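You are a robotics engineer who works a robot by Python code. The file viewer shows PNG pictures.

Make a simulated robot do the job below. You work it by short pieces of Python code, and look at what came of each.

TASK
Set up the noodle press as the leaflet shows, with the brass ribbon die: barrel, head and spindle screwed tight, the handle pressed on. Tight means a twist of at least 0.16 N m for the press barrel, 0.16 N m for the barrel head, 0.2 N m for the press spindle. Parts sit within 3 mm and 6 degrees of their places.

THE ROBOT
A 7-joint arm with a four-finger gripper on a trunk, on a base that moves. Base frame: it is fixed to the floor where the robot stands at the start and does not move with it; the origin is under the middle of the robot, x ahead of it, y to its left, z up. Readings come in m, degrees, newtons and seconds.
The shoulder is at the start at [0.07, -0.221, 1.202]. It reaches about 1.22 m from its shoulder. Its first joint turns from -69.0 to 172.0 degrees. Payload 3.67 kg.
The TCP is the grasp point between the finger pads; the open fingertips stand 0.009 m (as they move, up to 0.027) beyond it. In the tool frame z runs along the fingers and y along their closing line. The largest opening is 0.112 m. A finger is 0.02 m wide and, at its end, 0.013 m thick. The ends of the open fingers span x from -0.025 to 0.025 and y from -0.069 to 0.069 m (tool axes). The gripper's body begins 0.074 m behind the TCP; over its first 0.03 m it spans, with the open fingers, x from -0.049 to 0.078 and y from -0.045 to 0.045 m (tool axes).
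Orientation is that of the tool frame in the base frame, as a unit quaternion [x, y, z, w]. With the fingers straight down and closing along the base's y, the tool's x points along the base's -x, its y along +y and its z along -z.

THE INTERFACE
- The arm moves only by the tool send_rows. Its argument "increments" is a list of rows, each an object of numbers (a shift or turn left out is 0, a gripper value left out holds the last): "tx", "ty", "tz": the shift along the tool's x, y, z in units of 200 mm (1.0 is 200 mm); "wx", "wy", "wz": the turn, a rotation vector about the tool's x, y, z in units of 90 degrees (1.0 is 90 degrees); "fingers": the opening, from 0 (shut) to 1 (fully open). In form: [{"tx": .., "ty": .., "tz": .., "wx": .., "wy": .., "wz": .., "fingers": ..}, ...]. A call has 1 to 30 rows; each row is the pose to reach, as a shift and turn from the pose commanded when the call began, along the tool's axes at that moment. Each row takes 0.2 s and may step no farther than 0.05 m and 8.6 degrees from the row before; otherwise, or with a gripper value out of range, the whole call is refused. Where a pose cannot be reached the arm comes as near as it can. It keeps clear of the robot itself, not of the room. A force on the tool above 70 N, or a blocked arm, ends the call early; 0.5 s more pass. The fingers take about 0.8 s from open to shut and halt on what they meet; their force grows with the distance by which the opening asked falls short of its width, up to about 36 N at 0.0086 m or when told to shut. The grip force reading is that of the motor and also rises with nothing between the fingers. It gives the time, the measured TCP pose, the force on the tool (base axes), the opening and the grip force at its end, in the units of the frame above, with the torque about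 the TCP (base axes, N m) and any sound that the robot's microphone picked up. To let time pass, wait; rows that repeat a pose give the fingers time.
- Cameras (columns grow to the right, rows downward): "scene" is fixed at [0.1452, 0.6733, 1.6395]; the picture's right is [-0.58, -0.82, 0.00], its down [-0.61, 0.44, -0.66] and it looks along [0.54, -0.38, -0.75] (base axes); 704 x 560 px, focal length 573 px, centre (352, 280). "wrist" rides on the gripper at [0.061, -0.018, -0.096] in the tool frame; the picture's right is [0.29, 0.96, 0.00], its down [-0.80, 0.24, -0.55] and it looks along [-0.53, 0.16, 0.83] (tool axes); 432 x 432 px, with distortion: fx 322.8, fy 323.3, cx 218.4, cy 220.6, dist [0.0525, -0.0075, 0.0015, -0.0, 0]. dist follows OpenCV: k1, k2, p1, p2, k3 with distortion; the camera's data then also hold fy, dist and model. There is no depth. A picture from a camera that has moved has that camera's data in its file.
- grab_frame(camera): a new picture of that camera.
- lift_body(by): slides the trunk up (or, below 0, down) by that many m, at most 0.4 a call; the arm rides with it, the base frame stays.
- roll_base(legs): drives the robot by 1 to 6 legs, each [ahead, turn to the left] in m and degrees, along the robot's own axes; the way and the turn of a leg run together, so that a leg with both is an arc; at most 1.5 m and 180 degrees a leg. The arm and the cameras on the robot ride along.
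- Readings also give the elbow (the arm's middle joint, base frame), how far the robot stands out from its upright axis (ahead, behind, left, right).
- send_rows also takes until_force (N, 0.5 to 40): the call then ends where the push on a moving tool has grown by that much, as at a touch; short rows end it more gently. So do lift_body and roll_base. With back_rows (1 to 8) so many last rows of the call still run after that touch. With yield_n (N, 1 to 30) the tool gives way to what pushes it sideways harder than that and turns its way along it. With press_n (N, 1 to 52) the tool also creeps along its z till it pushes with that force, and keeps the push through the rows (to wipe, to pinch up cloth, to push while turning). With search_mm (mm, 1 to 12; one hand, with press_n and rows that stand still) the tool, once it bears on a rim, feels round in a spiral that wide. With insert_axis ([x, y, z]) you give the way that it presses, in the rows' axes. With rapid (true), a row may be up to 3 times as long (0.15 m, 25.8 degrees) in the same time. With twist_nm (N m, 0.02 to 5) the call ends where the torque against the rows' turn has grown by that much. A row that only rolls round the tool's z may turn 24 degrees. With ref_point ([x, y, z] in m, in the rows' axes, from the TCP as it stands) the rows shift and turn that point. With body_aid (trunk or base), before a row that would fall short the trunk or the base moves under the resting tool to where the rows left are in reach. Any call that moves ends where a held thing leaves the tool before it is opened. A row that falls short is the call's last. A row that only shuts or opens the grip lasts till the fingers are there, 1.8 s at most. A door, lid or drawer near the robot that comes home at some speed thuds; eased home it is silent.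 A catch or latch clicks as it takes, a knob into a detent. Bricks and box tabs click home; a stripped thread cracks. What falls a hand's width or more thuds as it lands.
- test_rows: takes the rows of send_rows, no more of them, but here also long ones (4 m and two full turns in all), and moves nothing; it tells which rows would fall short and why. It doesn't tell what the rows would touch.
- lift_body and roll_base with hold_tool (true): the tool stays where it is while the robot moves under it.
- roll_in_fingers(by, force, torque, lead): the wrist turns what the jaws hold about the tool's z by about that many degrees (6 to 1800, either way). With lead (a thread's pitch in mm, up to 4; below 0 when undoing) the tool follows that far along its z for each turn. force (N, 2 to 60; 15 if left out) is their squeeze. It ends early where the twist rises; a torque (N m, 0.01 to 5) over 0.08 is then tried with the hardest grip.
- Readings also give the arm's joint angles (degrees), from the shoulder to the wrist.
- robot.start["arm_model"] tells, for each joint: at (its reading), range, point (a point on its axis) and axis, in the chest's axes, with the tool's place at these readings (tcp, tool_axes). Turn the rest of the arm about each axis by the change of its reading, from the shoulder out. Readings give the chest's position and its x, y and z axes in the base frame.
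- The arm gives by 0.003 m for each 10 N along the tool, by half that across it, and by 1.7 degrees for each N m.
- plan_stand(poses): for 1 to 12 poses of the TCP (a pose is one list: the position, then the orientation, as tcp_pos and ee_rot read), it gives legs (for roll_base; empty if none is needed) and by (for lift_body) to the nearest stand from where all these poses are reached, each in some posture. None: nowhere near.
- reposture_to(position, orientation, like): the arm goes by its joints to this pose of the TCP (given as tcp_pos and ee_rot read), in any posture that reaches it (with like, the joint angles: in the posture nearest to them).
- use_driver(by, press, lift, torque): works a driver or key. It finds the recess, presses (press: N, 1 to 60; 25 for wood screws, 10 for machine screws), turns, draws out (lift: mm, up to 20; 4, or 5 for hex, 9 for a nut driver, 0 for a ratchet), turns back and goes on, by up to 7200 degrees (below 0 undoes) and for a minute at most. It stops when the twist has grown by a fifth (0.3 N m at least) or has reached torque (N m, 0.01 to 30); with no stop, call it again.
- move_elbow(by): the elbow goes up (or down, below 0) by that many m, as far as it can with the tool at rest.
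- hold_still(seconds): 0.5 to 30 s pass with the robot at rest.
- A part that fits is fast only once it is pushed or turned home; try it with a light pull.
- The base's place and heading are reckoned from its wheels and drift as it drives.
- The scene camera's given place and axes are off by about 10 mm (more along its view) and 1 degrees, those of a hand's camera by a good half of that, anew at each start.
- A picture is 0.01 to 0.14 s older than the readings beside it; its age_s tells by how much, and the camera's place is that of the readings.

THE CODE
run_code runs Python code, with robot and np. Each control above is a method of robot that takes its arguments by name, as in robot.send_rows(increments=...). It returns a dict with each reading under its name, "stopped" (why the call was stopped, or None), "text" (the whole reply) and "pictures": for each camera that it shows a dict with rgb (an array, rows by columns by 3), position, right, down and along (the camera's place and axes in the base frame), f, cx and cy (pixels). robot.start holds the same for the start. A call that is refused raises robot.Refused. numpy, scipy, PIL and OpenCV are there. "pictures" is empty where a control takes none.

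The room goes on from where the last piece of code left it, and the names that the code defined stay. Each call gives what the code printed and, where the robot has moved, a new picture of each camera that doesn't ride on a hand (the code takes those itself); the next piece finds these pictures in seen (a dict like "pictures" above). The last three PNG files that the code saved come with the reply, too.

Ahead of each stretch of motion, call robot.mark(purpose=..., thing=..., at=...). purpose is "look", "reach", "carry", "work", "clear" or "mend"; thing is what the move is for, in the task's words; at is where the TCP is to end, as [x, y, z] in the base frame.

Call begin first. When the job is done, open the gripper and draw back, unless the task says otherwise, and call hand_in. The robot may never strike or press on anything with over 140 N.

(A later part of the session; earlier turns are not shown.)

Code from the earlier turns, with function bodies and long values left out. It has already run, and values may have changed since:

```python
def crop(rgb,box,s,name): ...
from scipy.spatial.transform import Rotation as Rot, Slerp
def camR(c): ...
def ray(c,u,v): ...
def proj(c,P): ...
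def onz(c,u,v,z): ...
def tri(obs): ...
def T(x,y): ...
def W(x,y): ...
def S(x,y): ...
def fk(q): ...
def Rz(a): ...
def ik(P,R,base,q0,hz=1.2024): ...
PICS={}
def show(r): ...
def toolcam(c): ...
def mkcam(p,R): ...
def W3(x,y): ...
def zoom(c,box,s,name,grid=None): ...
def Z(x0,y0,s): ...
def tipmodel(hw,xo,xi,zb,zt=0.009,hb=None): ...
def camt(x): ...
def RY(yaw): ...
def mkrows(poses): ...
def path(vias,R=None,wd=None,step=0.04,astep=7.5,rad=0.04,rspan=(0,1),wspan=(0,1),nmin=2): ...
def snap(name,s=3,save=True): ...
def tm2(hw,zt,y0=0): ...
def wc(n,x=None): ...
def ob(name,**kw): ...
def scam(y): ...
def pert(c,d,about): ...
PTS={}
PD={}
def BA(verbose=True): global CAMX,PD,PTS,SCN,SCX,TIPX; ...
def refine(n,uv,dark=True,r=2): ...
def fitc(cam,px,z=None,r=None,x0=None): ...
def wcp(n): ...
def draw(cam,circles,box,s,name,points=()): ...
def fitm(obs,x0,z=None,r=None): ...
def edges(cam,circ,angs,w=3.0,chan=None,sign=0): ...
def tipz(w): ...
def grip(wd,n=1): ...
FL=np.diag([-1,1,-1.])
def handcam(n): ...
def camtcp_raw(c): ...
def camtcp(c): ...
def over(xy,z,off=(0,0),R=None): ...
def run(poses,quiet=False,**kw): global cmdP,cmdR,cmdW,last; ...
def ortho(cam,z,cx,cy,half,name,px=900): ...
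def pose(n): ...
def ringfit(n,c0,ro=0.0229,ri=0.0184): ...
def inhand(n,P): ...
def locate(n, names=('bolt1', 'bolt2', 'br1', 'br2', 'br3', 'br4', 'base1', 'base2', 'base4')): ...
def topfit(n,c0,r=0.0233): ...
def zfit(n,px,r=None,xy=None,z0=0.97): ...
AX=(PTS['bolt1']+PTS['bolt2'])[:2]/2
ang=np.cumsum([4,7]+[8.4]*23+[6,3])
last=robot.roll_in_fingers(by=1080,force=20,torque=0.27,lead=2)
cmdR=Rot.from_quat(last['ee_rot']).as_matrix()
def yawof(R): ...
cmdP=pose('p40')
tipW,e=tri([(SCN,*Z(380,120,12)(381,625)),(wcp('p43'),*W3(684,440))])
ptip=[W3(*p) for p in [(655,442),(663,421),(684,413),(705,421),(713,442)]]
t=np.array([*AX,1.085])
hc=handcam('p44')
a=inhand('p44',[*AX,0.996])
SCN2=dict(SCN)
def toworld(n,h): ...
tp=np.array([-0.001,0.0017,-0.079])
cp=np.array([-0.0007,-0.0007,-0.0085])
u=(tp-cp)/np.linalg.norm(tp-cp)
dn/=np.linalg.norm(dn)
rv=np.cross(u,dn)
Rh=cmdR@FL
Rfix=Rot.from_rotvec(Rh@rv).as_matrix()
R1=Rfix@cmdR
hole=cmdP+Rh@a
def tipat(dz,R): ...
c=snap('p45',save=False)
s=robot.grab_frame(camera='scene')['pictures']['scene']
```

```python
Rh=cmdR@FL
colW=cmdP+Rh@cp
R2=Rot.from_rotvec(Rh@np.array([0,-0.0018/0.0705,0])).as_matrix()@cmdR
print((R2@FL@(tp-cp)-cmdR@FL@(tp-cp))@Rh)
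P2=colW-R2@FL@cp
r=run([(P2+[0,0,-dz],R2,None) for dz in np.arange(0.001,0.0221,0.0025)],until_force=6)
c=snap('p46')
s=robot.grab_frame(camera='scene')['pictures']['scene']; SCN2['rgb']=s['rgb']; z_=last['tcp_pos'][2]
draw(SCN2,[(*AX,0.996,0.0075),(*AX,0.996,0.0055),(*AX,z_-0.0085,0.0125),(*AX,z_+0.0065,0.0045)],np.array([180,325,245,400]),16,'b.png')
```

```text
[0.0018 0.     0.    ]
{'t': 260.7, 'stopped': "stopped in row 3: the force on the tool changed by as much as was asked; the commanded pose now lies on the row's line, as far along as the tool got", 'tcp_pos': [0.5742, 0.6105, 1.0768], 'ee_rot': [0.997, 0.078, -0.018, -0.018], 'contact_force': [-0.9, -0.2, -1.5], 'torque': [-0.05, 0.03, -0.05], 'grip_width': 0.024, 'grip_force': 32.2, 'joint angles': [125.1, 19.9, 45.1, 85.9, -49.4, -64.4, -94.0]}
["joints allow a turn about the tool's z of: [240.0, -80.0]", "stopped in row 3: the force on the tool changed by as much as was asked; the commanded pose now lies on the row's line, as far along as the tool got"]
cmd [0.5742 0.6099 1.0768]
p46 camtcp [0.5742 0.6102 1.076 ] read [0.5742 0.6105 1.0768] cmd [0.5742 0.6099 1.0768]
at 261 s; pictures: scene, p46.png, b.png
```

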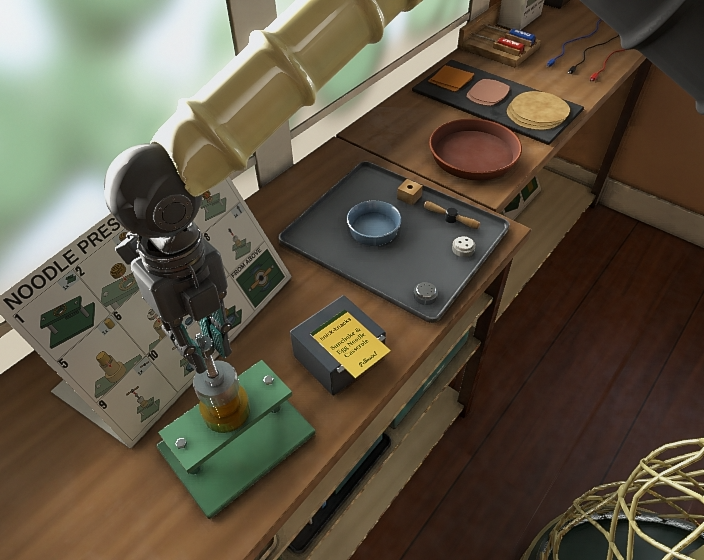

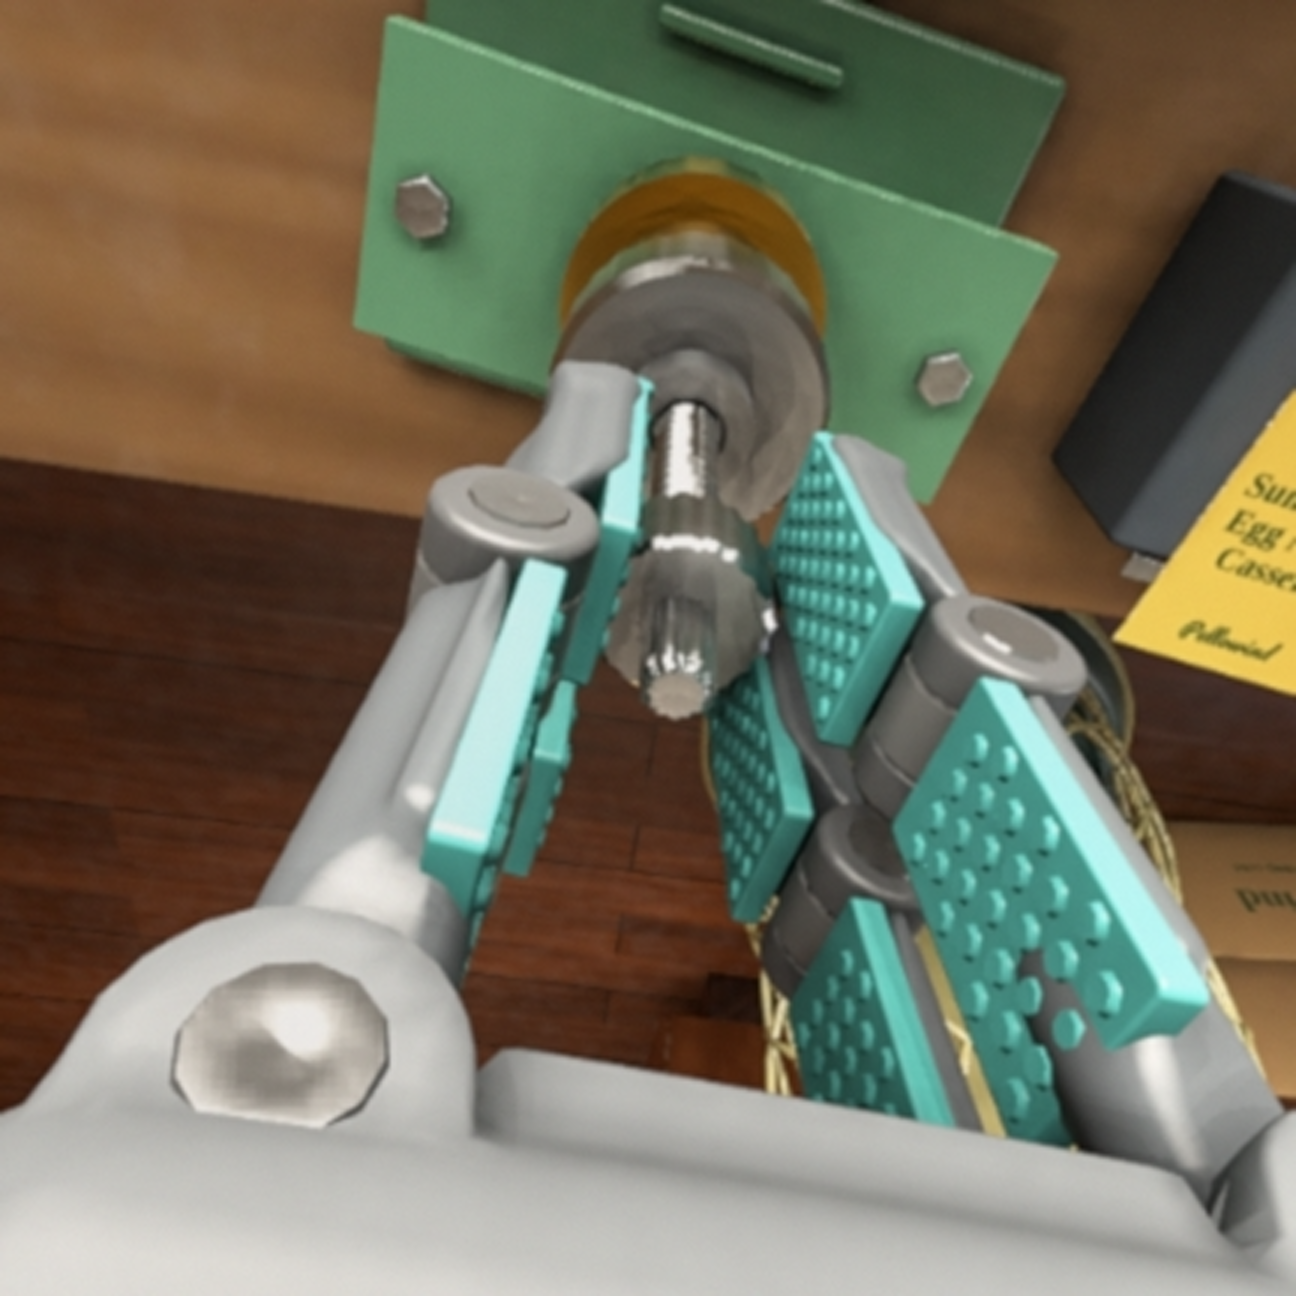

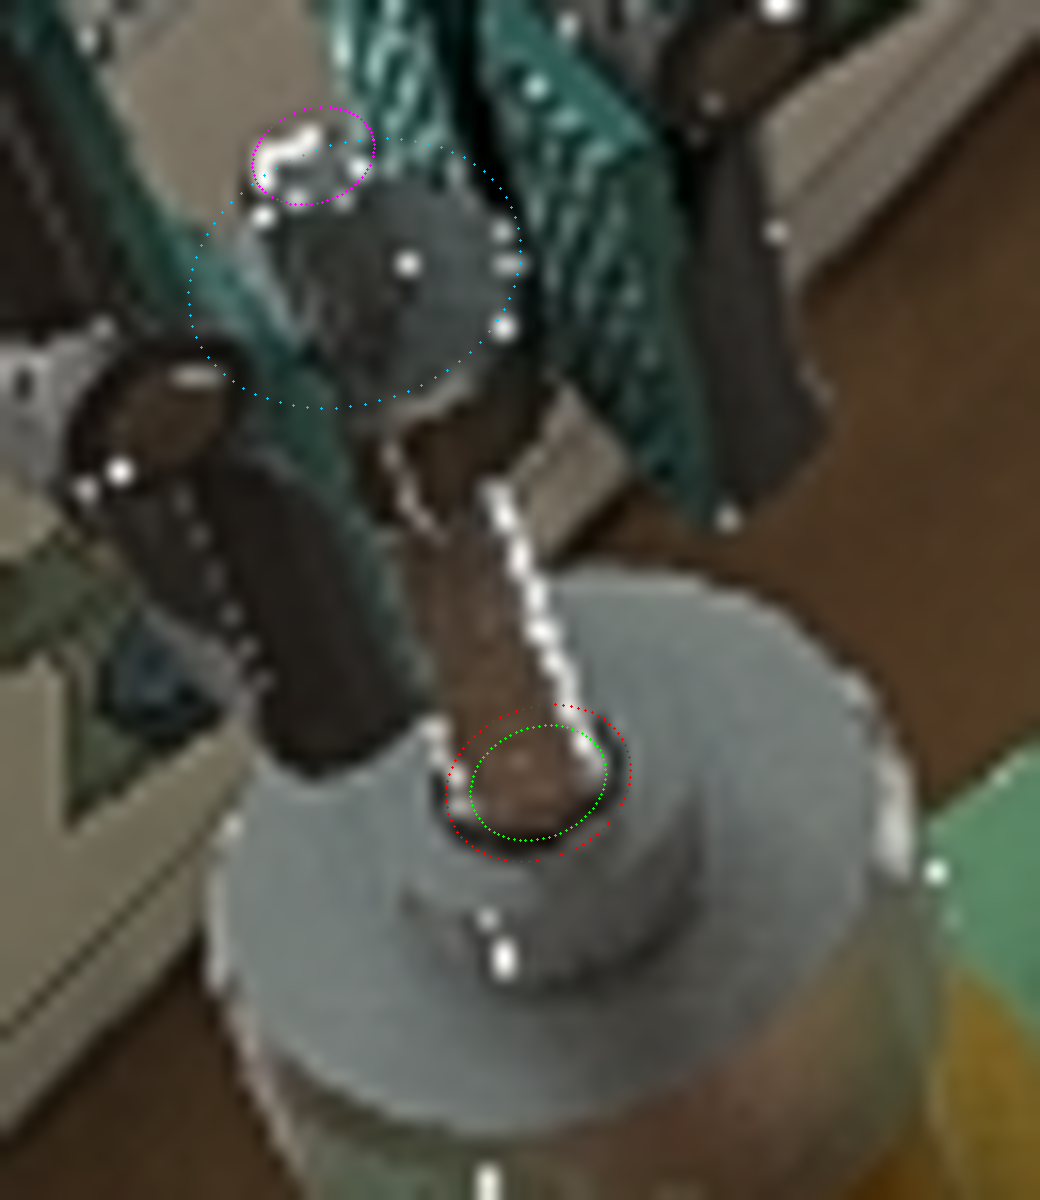

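```python
robot.mark(purpose='work',thing='press spindle',at=[*AX,1.062])
Rh=cmdR@FL; colW=cmdP+Rh@cp; Rs=cmdR.copy(); zb=last['tcp_pos'][2]
# the turn's axis: the true vertical, as the hand feels it
Rtrue=Rot.from_quat(last['ee_rot']).as_matrix(); ax=cmdR@Rtrue.T@np.array([0,0,1.]); print(ax)
p=[]
for a_ in ang:
    Rr=Rot.from_rotvec(-ax*np.radians(a_)).as_matrix()
    p.append((colW+Rr@(cmdP-colW),Rr@Rs,None))
Pkeep=p[-1][0].copy()
r=run(p,twist_nm=0.2,press_n=4)
print(zb-last['tcp_pos'][2])
c=snap('p47')
s=robot.grab_frame(camera='scene')['pictures']['scene']; SCN2['rgb']=s['rgb']; z_=last['tcp_pos'][2]
draw(SCN2,[(*AX,0.996,0.0075),(*AX,0.996,0.0055),(*AX,z_-0.0085,0.0125),(*AX,z_+0.0065,0.0045)],np.array([180,325,245,400]),16,'b.png')
```

```text
[-0.004  -0.0031  1.    ]
{'t': 266.6, 'stopped': None, 'tcp_pos': [0.5728, 0.6105, 1.0722], 'ee_rot': [0.21, 0.977, -0.02, 0.011], 'contact_force': [-4.5, -2.6, 3.4], 'torque': [0.18, 0.22, 0.03], 'grip_width': 0.024, 'grip_force': 31.4, 'joint angles': [137.8, -15.6, -0.3, 83.9, 12.0, -55.3, 79.0]}
["joints allow a turn about the tool's z of: [0.0, -300.0]"]
cmd [0.5728 0.6105 1.0722]
0.0045999999999999375
p47 camtcp [0.5736 0.6111 1.0725] read [0.5728 0.6105 1.0722] cmd [0.5728 0.6105 1.0722]
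at 267 s; pictures: scene, p47.png, b.png
```

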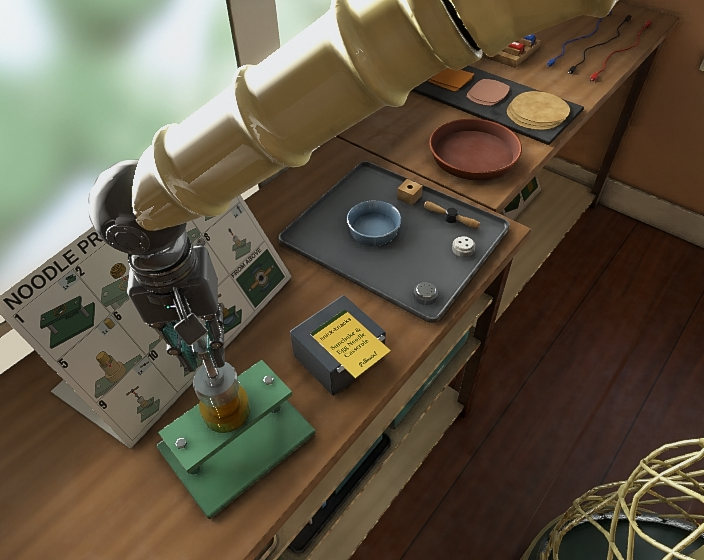

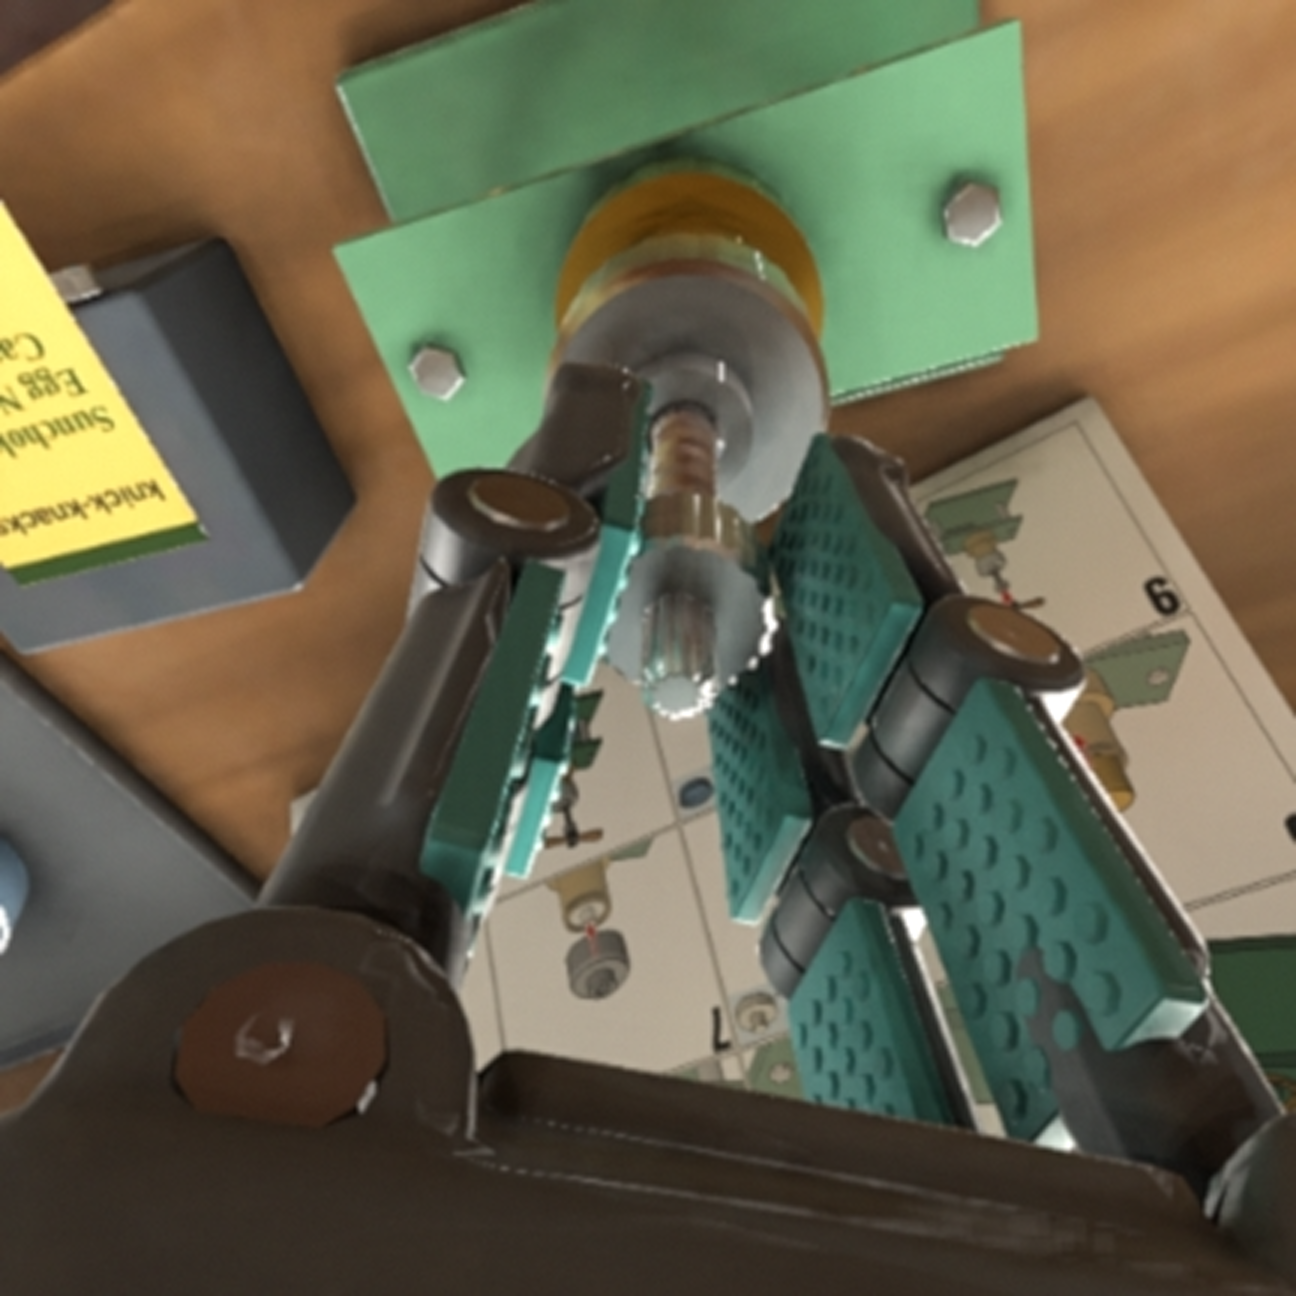

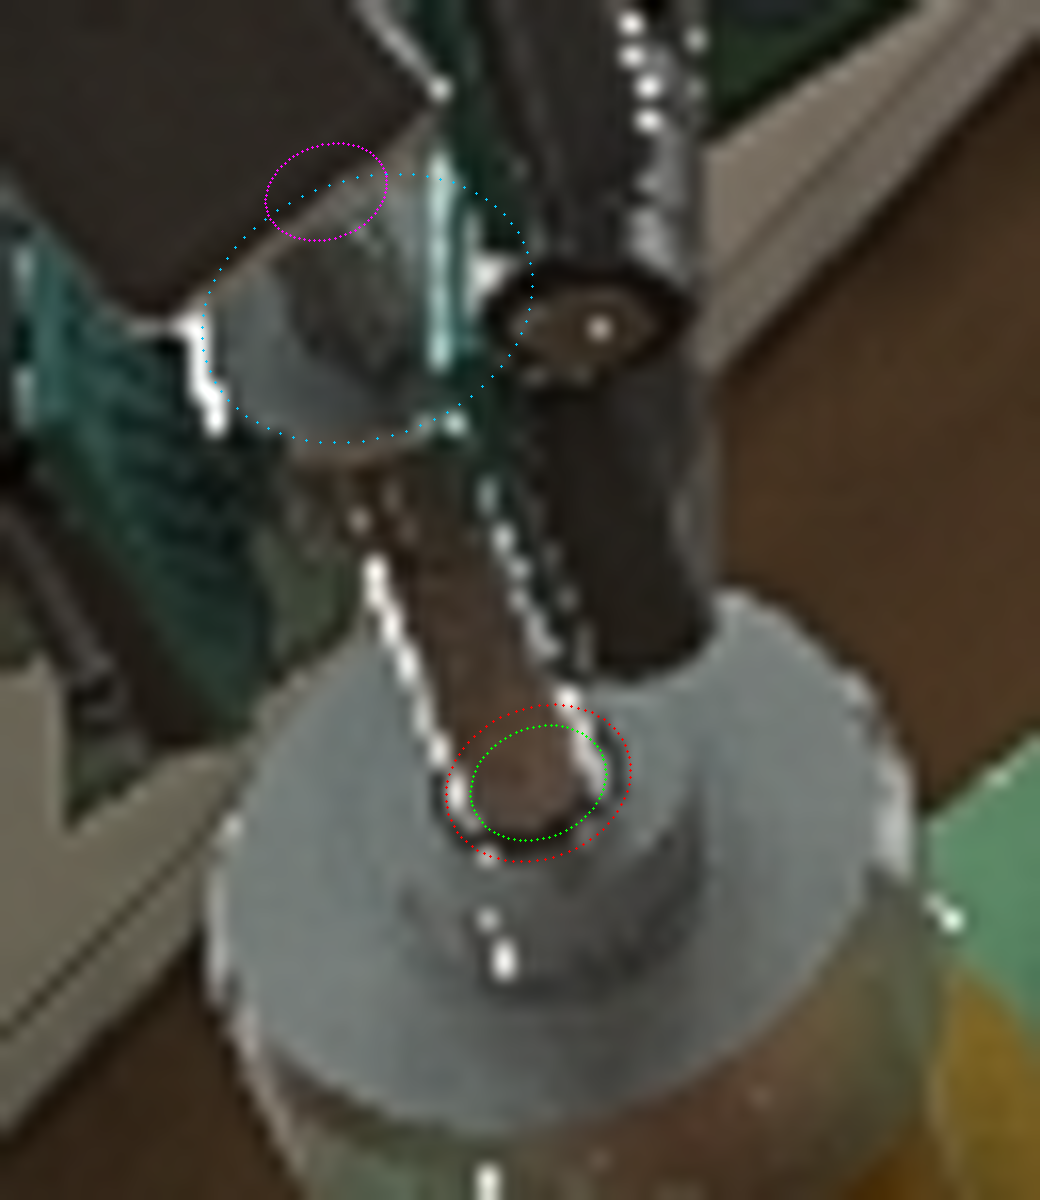

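```python
Rc=Rot.from_rotvec(np.cross([0,0,1],ax)).as_matrix()
cmdP=Pkeep.copy(); cmdP[2]=1.0712
P1=np.array([colW[0],colW[1],1.0705]); print(cmdP,P1)
y0=yawof(cmdR)
p=[(cmdP,cmdR,0.036),(P1,Rc@RY(y0+5),None)]+[(P1,Rc@RY(y_),None) for y_ in np.linspace(y0+5,189,10)[1:]]
run(p)
c=snap('p48')
```

```text
[0.5753 0.6117 1.0712] [0.5745 0.611  1.0705]
{'t': 270.0, 'stopped': None, 'tcp_pos': [0.5751, 0.61, 1.0707], 'ee_rot': [0.997, 0.077, 0.003, -0.002], 'contact_force': [-0.6, 0.3, 0.5], 'torque': [0.01, -0.01, 0.0], 'grip_width': 0.0359, 'grip_force': 0.0, 'joint angles': [125.6, 18.0, 43.4, 85.5, -49.9, -64.9, -93.4]}
["joints allow a turn about the tool's z of: [230.0, -90.0]"]
cmd [0.5745 0.611  1.0705]
p48 camtcp [0.5748 0.6111 1.0706] read [0.5751 0.61   1.0707] cmd [0.5745 0.611  1.0705]
at 270 s; pictures: scene, p48.png
```

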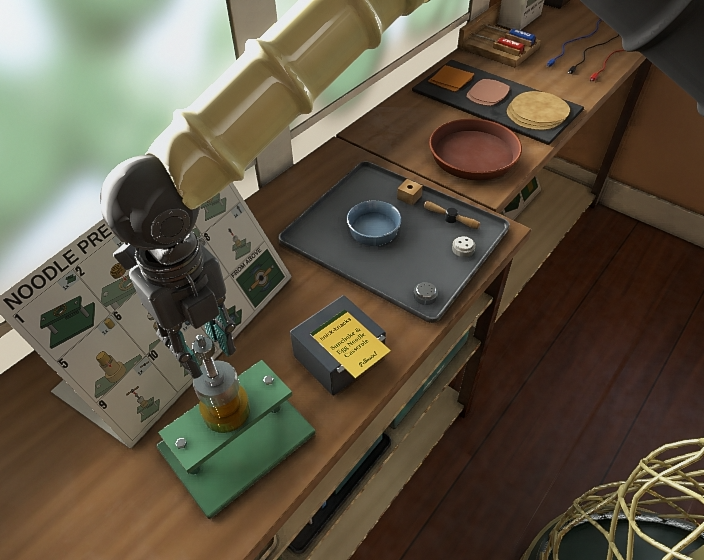

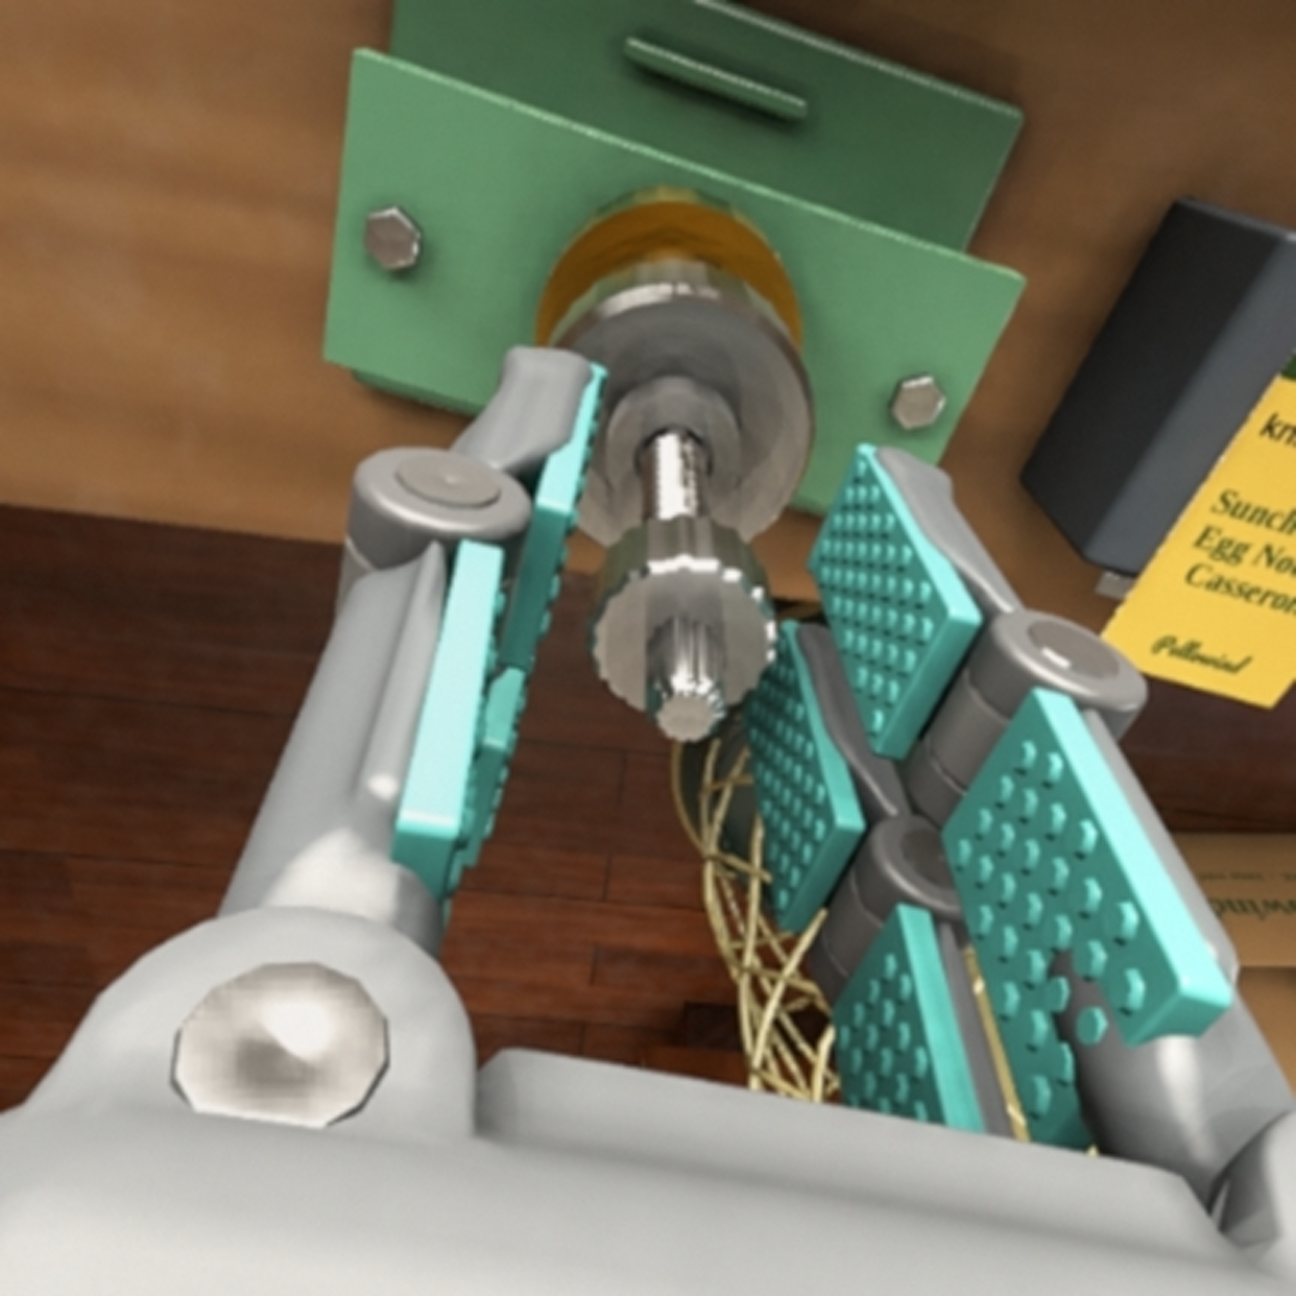

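```python
ob('bolt1',p48=W3(390,241)); ob('br4',p48=W3(355,50)); ob('br1',p48=W3(324,357)); ob('br3',p48=W3(1025,279)); ob('base4',p48=W3(1023,115)); ob('bolt2',p48=W3(918,403))
locate('p48'); hc=handcam('p48')
a=inhand('p48',[*AX,1.064]); print(a)
k48=[W3(*p) for p in [(591,645),(612,590),(680,563),(748,588),(777,645),(750,700),(615,700)]]
k_,e=fitc(hc,k48,r=0.0125,x0=[0,0,-0.007]); print(k_,e, zfit('p48',k48,z0=1.064))
o=(a[:2]+k_[:2])/2; print(o)
if np.linalg.norm(o)>0.0008:
    run([(cmdP+cmdR@FL@np.array([*o,0]),cmdR,None)],quiet=True)
last=robot.roll_in_fingers(by=1440,force=25,torque=0.3,lead=3); show(last)
cmdP=np.array(last['tcp_pos']); cmdR=Rot.from_quat(last['ee_rot']).as_matrix()
c=snap('p49')
```

```text
p48 dev [ 1.  -0.5  0.2] [ 0.07 -0.08  0.31] res 0.95 pose [0.5758 0.6106 1.0708]
[ 0.0015 -0.     -0.0068]
[ 0.0011  0.0003 -0.0058  0.0125] [-0.31  0.23  0.19 -0.28 -0.04  0.15  0.04] (array([1.0645, 0.0125]), np.float64(0.36981056021705494))
[0.0013 0.0001]
{'t': 332.4, 'stopped': None, 'tcp_pos': [0.574, 0.609, 1.0605], 'ee_rot': [0.195, 0.981, 0.003, -0.005], 'contact_force': [0.4, 0.0, 0.3], 'torque': [0.05, -0.01, 0.02], 'grip_width': 0.035, 'grip_force': 0.2, 'joint angles': [137.6, -10.5, 4.7, 85.7, 6.7, -51.0, 80.4]}
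['mean force: [-0.04, -0.14, -0.39]', 'fingers rolled: 1110.0', 'strokes: 7']
p49 camtcp [0.5741 0.6095 1.06  ] read [0.574  0.609  1.0605] cmd [0.574  0.609  1.0605]
at 332 s; pictures: scene, p49.png
```

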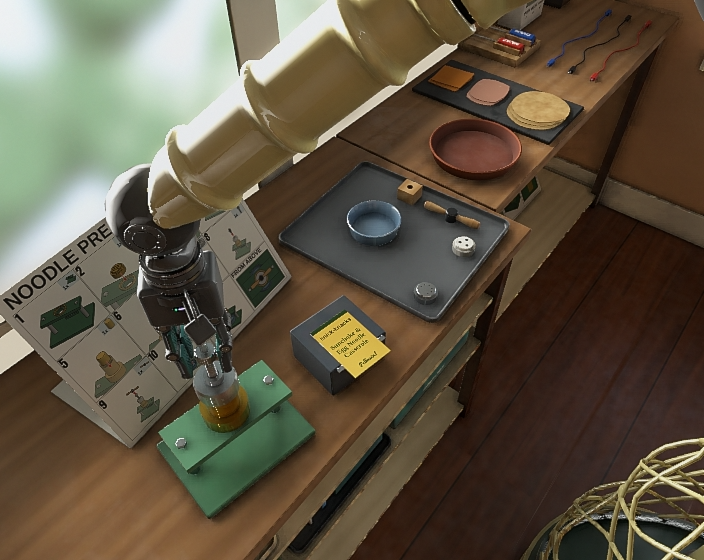

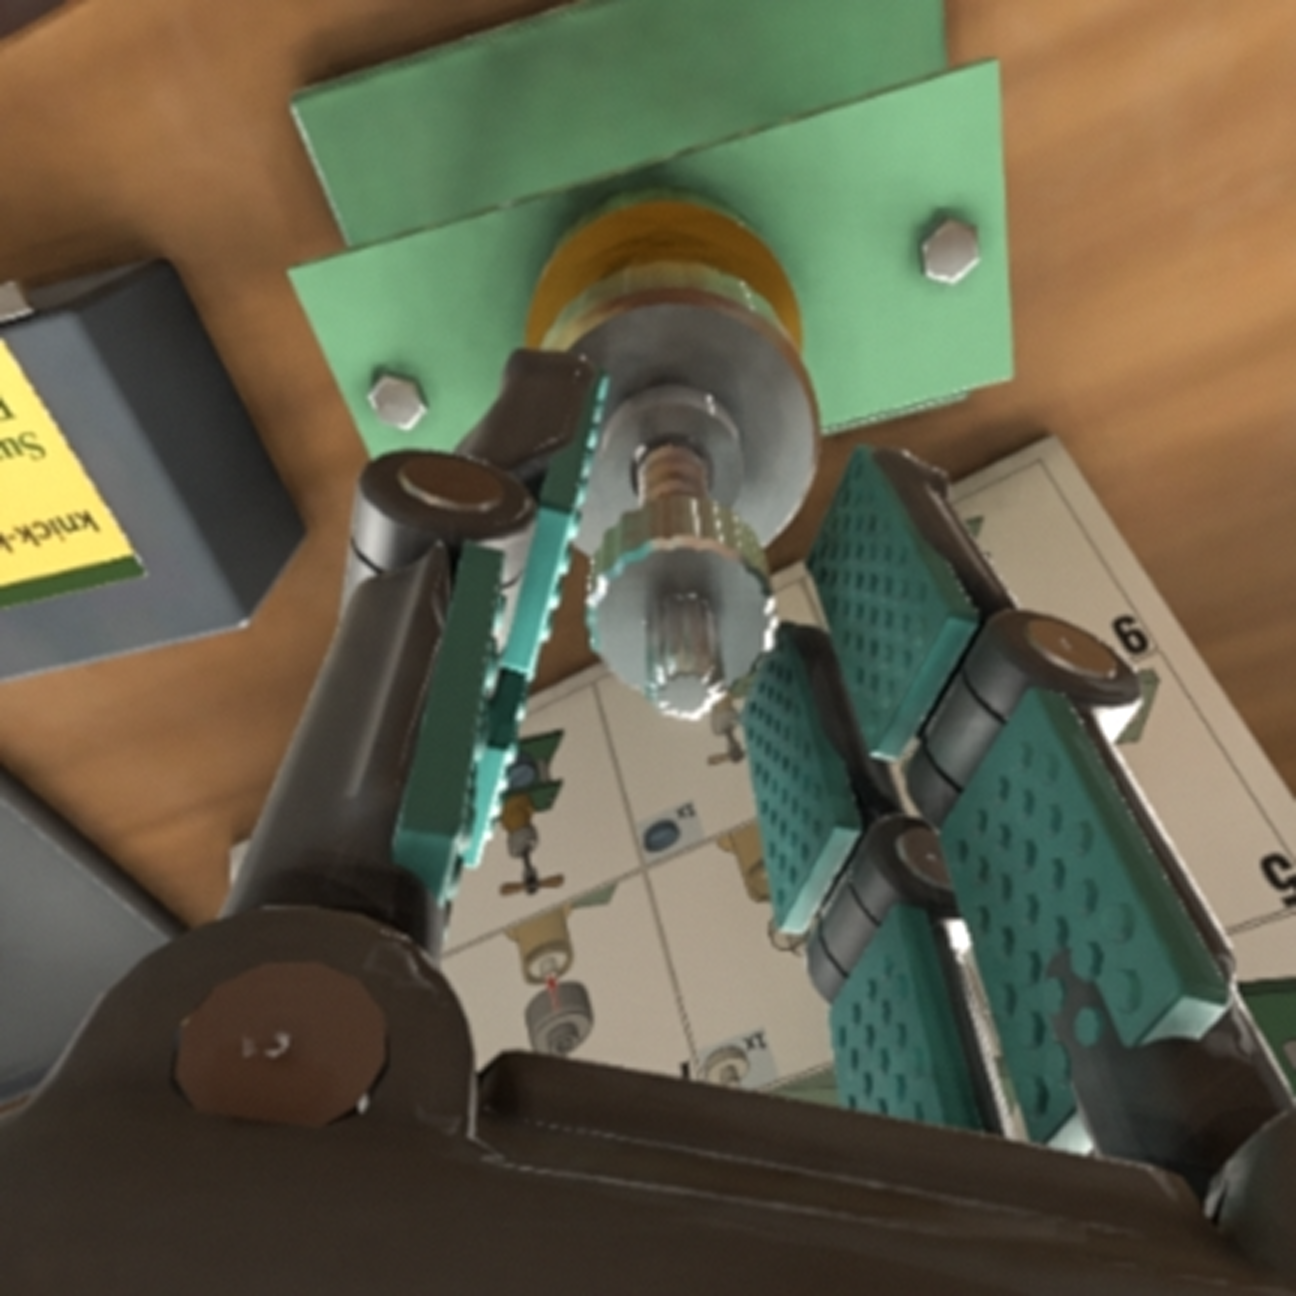

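```python
k49=[W3(*p) for p in [(589,620),(612,568),(680,541),(748,566),(777,622),(750,678),(615,675)]]
ob('bolt1',p49=W3(950,255)); ob('bolt2',p49=W3(396,403)); ob('br2',p49=W3(287,271)); ob('br1',p49=W3(999,62)); ob('br4',p49=W3(1013,378)); ob('base2',p49=W3(293,101))
locate('p49'); print(zfit('p49',k49,z0=1.055), inhand('p49',[*AX,1.054]))
y0=yawof(cmdR); Rs=cmdR.copy()
Rc=Rot.from_rotvec(np.cross([0,0,1],[0,0,1])).as_matrix()
p=[(cmdP,RY(y_),None) for y_ in np.r_[y0+6,np.linspace(y0+6,150,9)[1:]]]
run(p,quiet=True)
last=robot.roll_in_fingers(by=720,force=25,torque=0.3,lead=3.5); show(last)
cmdP=np.array(last['tcp_pos']); cmdR=Rot.from_quat(last['ee_rot']).as_matrix()
c=snap('p50')
```

```text
p49 dev [-0.3  1.5 -0.3] [-0.02 -0.06  0.42] res 0.75 pose [0.5738 0.611  1.0597]
(array([1.0491, 0.0127]), np.float64(0.6180447409105041)) [ 0.0008 -0.0004 -0.0057]
{'t': 348.6, 'stopped': 'the twist at the wrist rose to the torque asked for', 'tcp_pos': [0.573, 0.6103, 1.0573], 'ee_rot': [-0.282, 0.96, 0.0, 0.0], 'contact_force': [-0.4, 0.1, -0.6], 'torque': [0.01, 0.02, 0.01], 'grip_width': 0.0355, 'grip_force': 0.2, 'joint angles': [136.5, -3.8, 12.8, 85.8, -7.8, -51.2, 35.6]}
['mean force: [0.19, -0.08, 0.05]', 'fingers rolled: 142.0', 'strokes: 3', 'stopped: the twist at the wrist rose to the torque asked for']
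p50 camtcp [0.5735 0.6108 1.0576] read [0.573  0.6103 1.0573] cmd [0.573  0.6103 1.0573]
at 349 s; pictures: scene, p50.png
```

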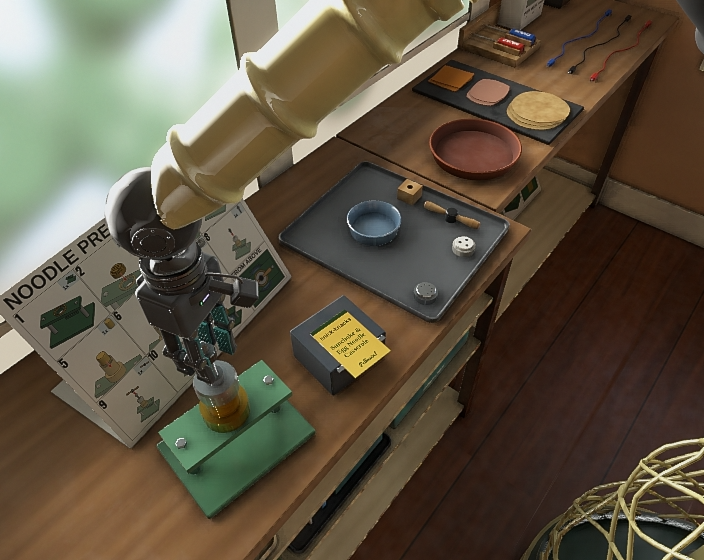

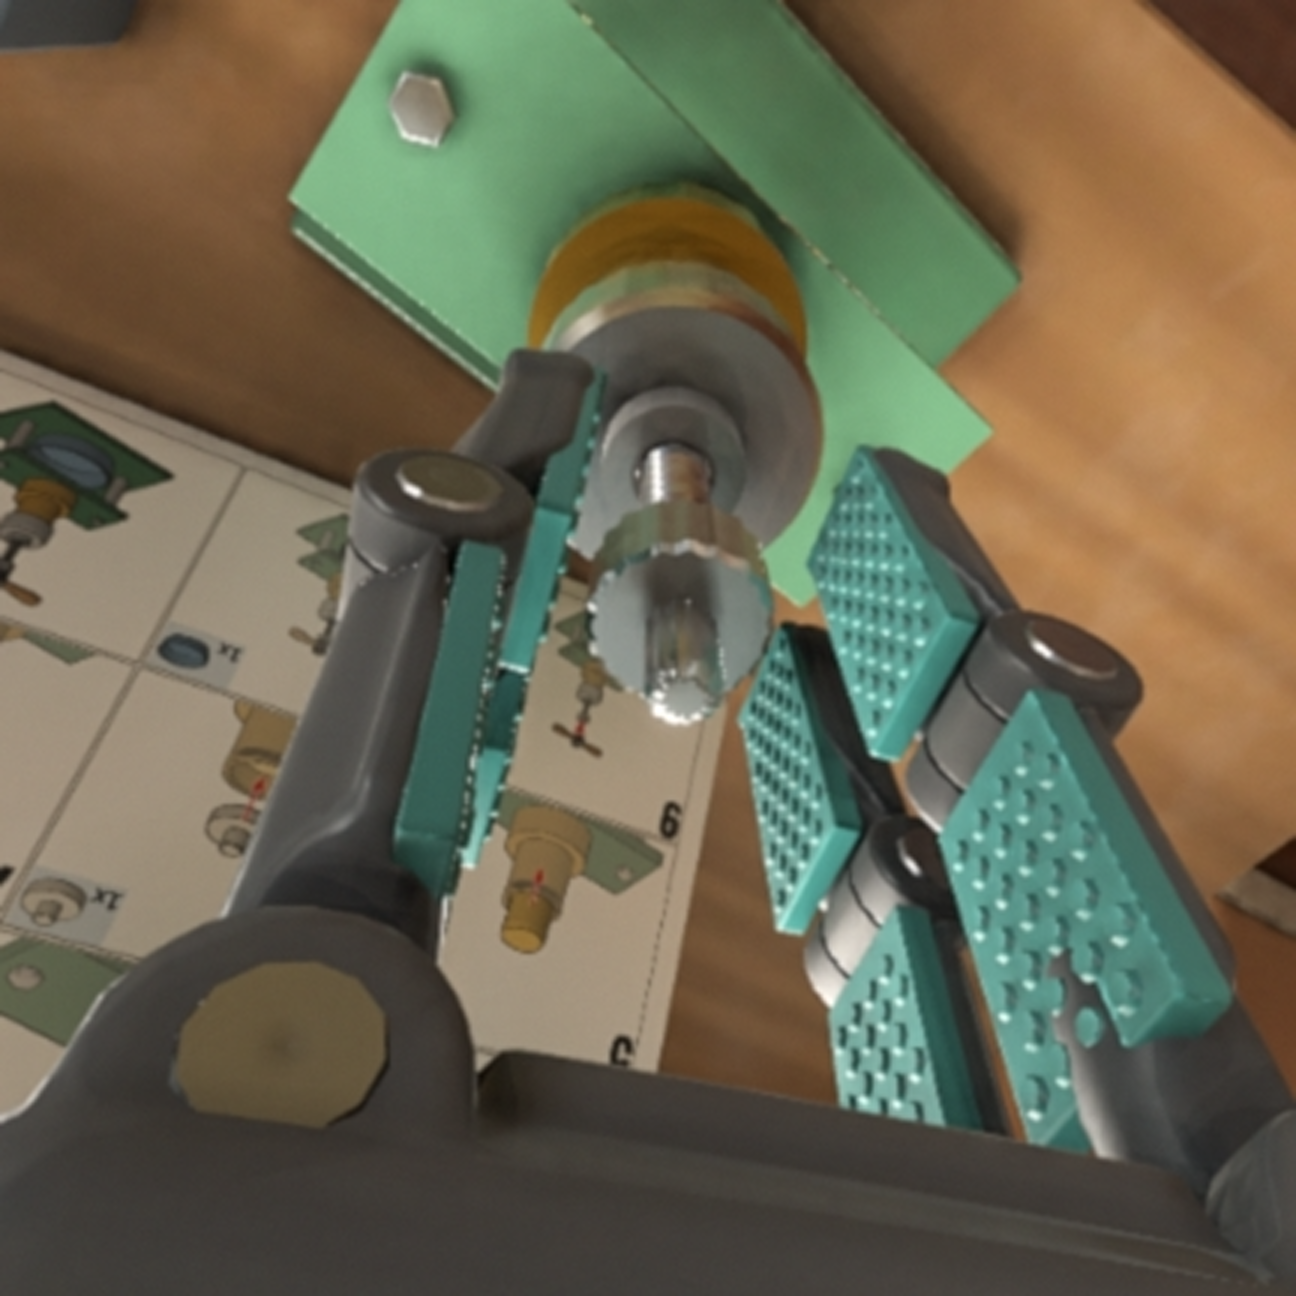

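```python
ob('bolt2',p50=W3(421,112)); ob('br3',p50=W3(289,199)); ob('br1',p50=W3(993,431)); ob('base1',p50=W3(1019,279)); ob('br4',p50=W3(803,606))
locate('p50'); k50=[W3(*p) for p in [(587,628),(610,574),(680,547),(748,572),(774,628),(748,683),(612,682)]]
print(zfit('p50',k50,z0=1.05),fitc(wcp('p50'),k50,r=0.0125,x0=[*AX,1.05])[0])
ob('sptop',p50=W3(683,700))
s=robot.grab_frame(camera='scene')['pictures']['scene']
BA(False); HU=PTS['hub'].copy(); print(HU); AX=(PTS['bolt1']+PTS['bolt2'])[:2]/2; print(AX)
e1=tri([(SCN,*T(776,371)),(wcp('p43'),*W3(868,374)),(wcp('p42'),*W3(940,493))]); e2=tri([(SCN,*T(1047,477)),(wcp('p0'),*W(618,416))]); print(e1,e2)
HY=np.degrees(np.arctan2(*(e1[0]-HU)[[1,0]])); print(HY,np.degrees(np.arctan2(*(e1[0]-e2[0])[[1,0]])))
cmdP=pose('p50')
robot.mark(purpose='clear',thing='press spindle',at=[*AX,1.11])
robot.mark(purpose='reach',thing='handle',at=[HU[0],HU[1],0.836])
t=np.array([HU[0],HU[1],0.885])
run(path([cmdP+[0,0,0.075],t+[-0.01,0.03,0.10],t],RY(21),0.042,rad=0.04,wspan=(0.2,1),rspan=(0.15,0.9)))
c=snap('p51')
```

```text
p50 dev [-0.5 -0.4  1. ] [-0.08  0.04  0.24] res 0.95 pose [0.573  0.6104 1.0586]
(array([1.0492, 0.0127]), np.float64(0.5580310797152117)) [0.573  0.6099 1.051  0.0125]
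cost 100.1 cam [ 4.1954 -5.6106 -5.6745] [-0.2251 -0.1106  0.117 ] sd [0.3539 0.2754 0.8192] 
scene [-13.7534   0.9931   1.3487] [ 0.4058 -0.5718  2.004 ] tip [ 24.9362   5.2469 -35.0339  58.1394  56.1817   9.0685]
[0.7808 0.0078 0.8251]
[0.5741 0.6103]
(array([0.8383, 0.0326, 0.8164]), array([0.0003, 0.0004, 0.0001])) (array([ 0.7209, -0.0175,  0.8193]), array([0.0006, 0.0006]))
23.324316778733998 23.109242050345355
{'t': 353.5, 'stopped': None, 'tcp_pos': [0.7818, 0.0074, 0.8816], 'ee_rot': [-0.184, 0.983, 0.001, 0.0], 'contact_force': [0.3, -0.8, -0.7], 'torque': [0.0, 0.01, -0.01], 'grip_width': 0.0415, 'grip_force': 0.1, 'joint angles': [149.4, 34.8, -30.3, 117.8, -28.6, -20.4, 13.4]}
["joints allow a turn about the tool's z of: [240.0, -220.0]"]
cmd [0.7808 0.0078 0.885 ]
p51 camtcp [0.7822 0.008  0.8829] read [0.7818 0.0074 0.8816] cmd [0.7808 0.0078 0.885 ]
at 353 s; pictures: scene, p51.png
```

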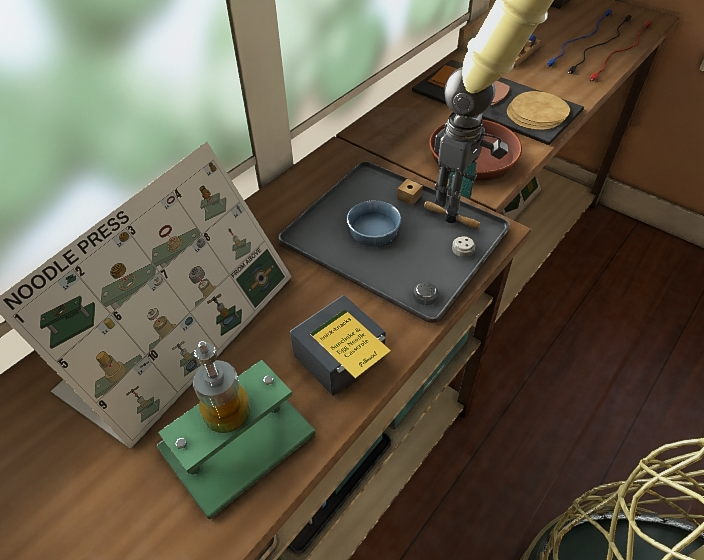

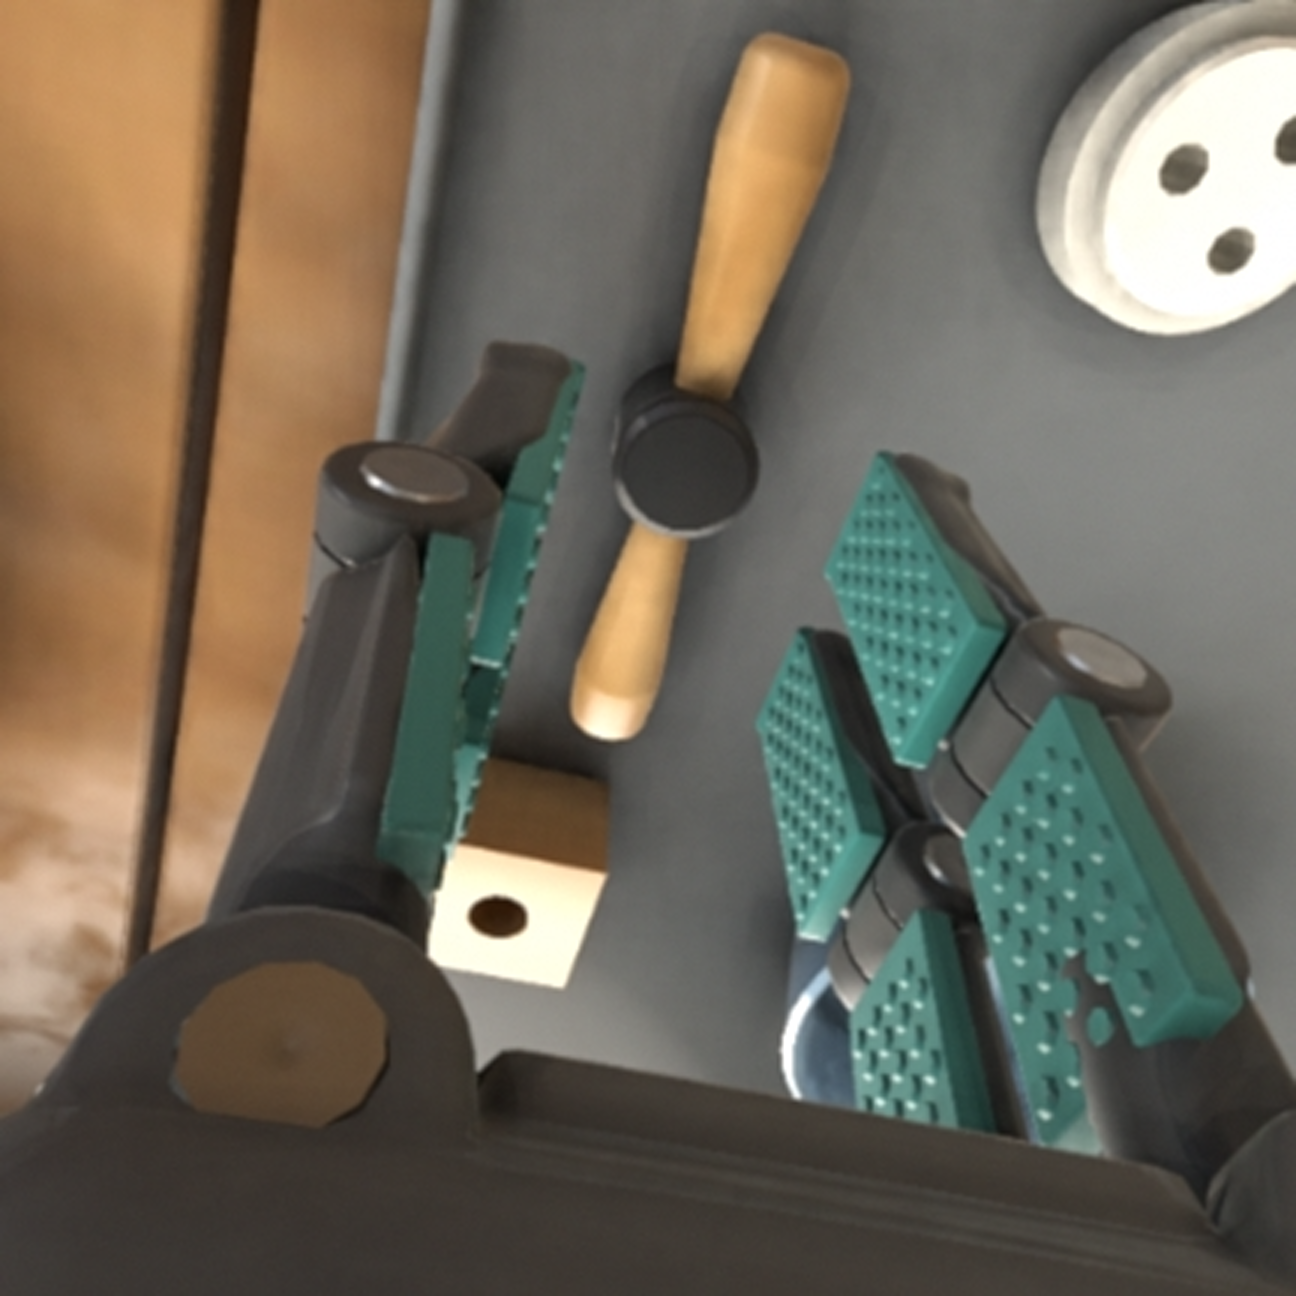

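```python
ob('hub',p51=W3(686,471)); BA(False); HU=PTS['hub'].copy(); print(HU,PD['p51']*1000)
cam=wcp('p51')
ph=[W3(*p) for p in [(612,468),(634,420),(686,400),(738,420),(760,468),(738,518),(686,538),(634,518)]]
h_,e=fitc(cam,ph,z=HU[2]-0.001); print(h_,e)
A=onz(cam,*W3(796,62),0.8175); Bq=onz(cam,*W3(608,718),0.8175); HY=np.degrees(np.arctan2(*(Bq-A)[[1,0]])); print(A,Bq,HY,(A+Bq)/2)
cir=[h_,(*h_[:2],0.8035,h_[3]),(*HU,0.0115)]
draw(cam,cir,np.array([190,110,265,190]),12,'a.png'); draw(SCN,cir,np.array([420,195,485,235]),16,'b.png')
print(inhand('p51',HU))
```

```text
cost 100.9 cam [ 4.1795 -5.6127 -5.6459] [-0.2352 -0.1088  0.1312] sd [0.3542 0.2754 0.8182] 
scene [-13.6813   0.0924   1.5792] [ 0.4724 -0.5644  2.0059] tip [ 24.9332   5.2448 -35.05    58.0918  56.1683   9.0671]
[0.7801 0.0081 0.8242] [ 0.4117 -0.1799  0.0651 -0.1149 -0.2433  0.0037]
[0.7805 0.0086 0.8232 0.013 ] [ 0.11  0.11 -0.09 -0.14  0.09  0.13 -0.09 -0.13]
[ 0.7234 -0.0165  0.8175] [0.8365 0.0321 0.8175] 23.27186418461648 [0.78   0.0078 0.8175]
[-0.0022  0.0011 -0.0587]
at 353 s; pictures: a.png, b.png
```

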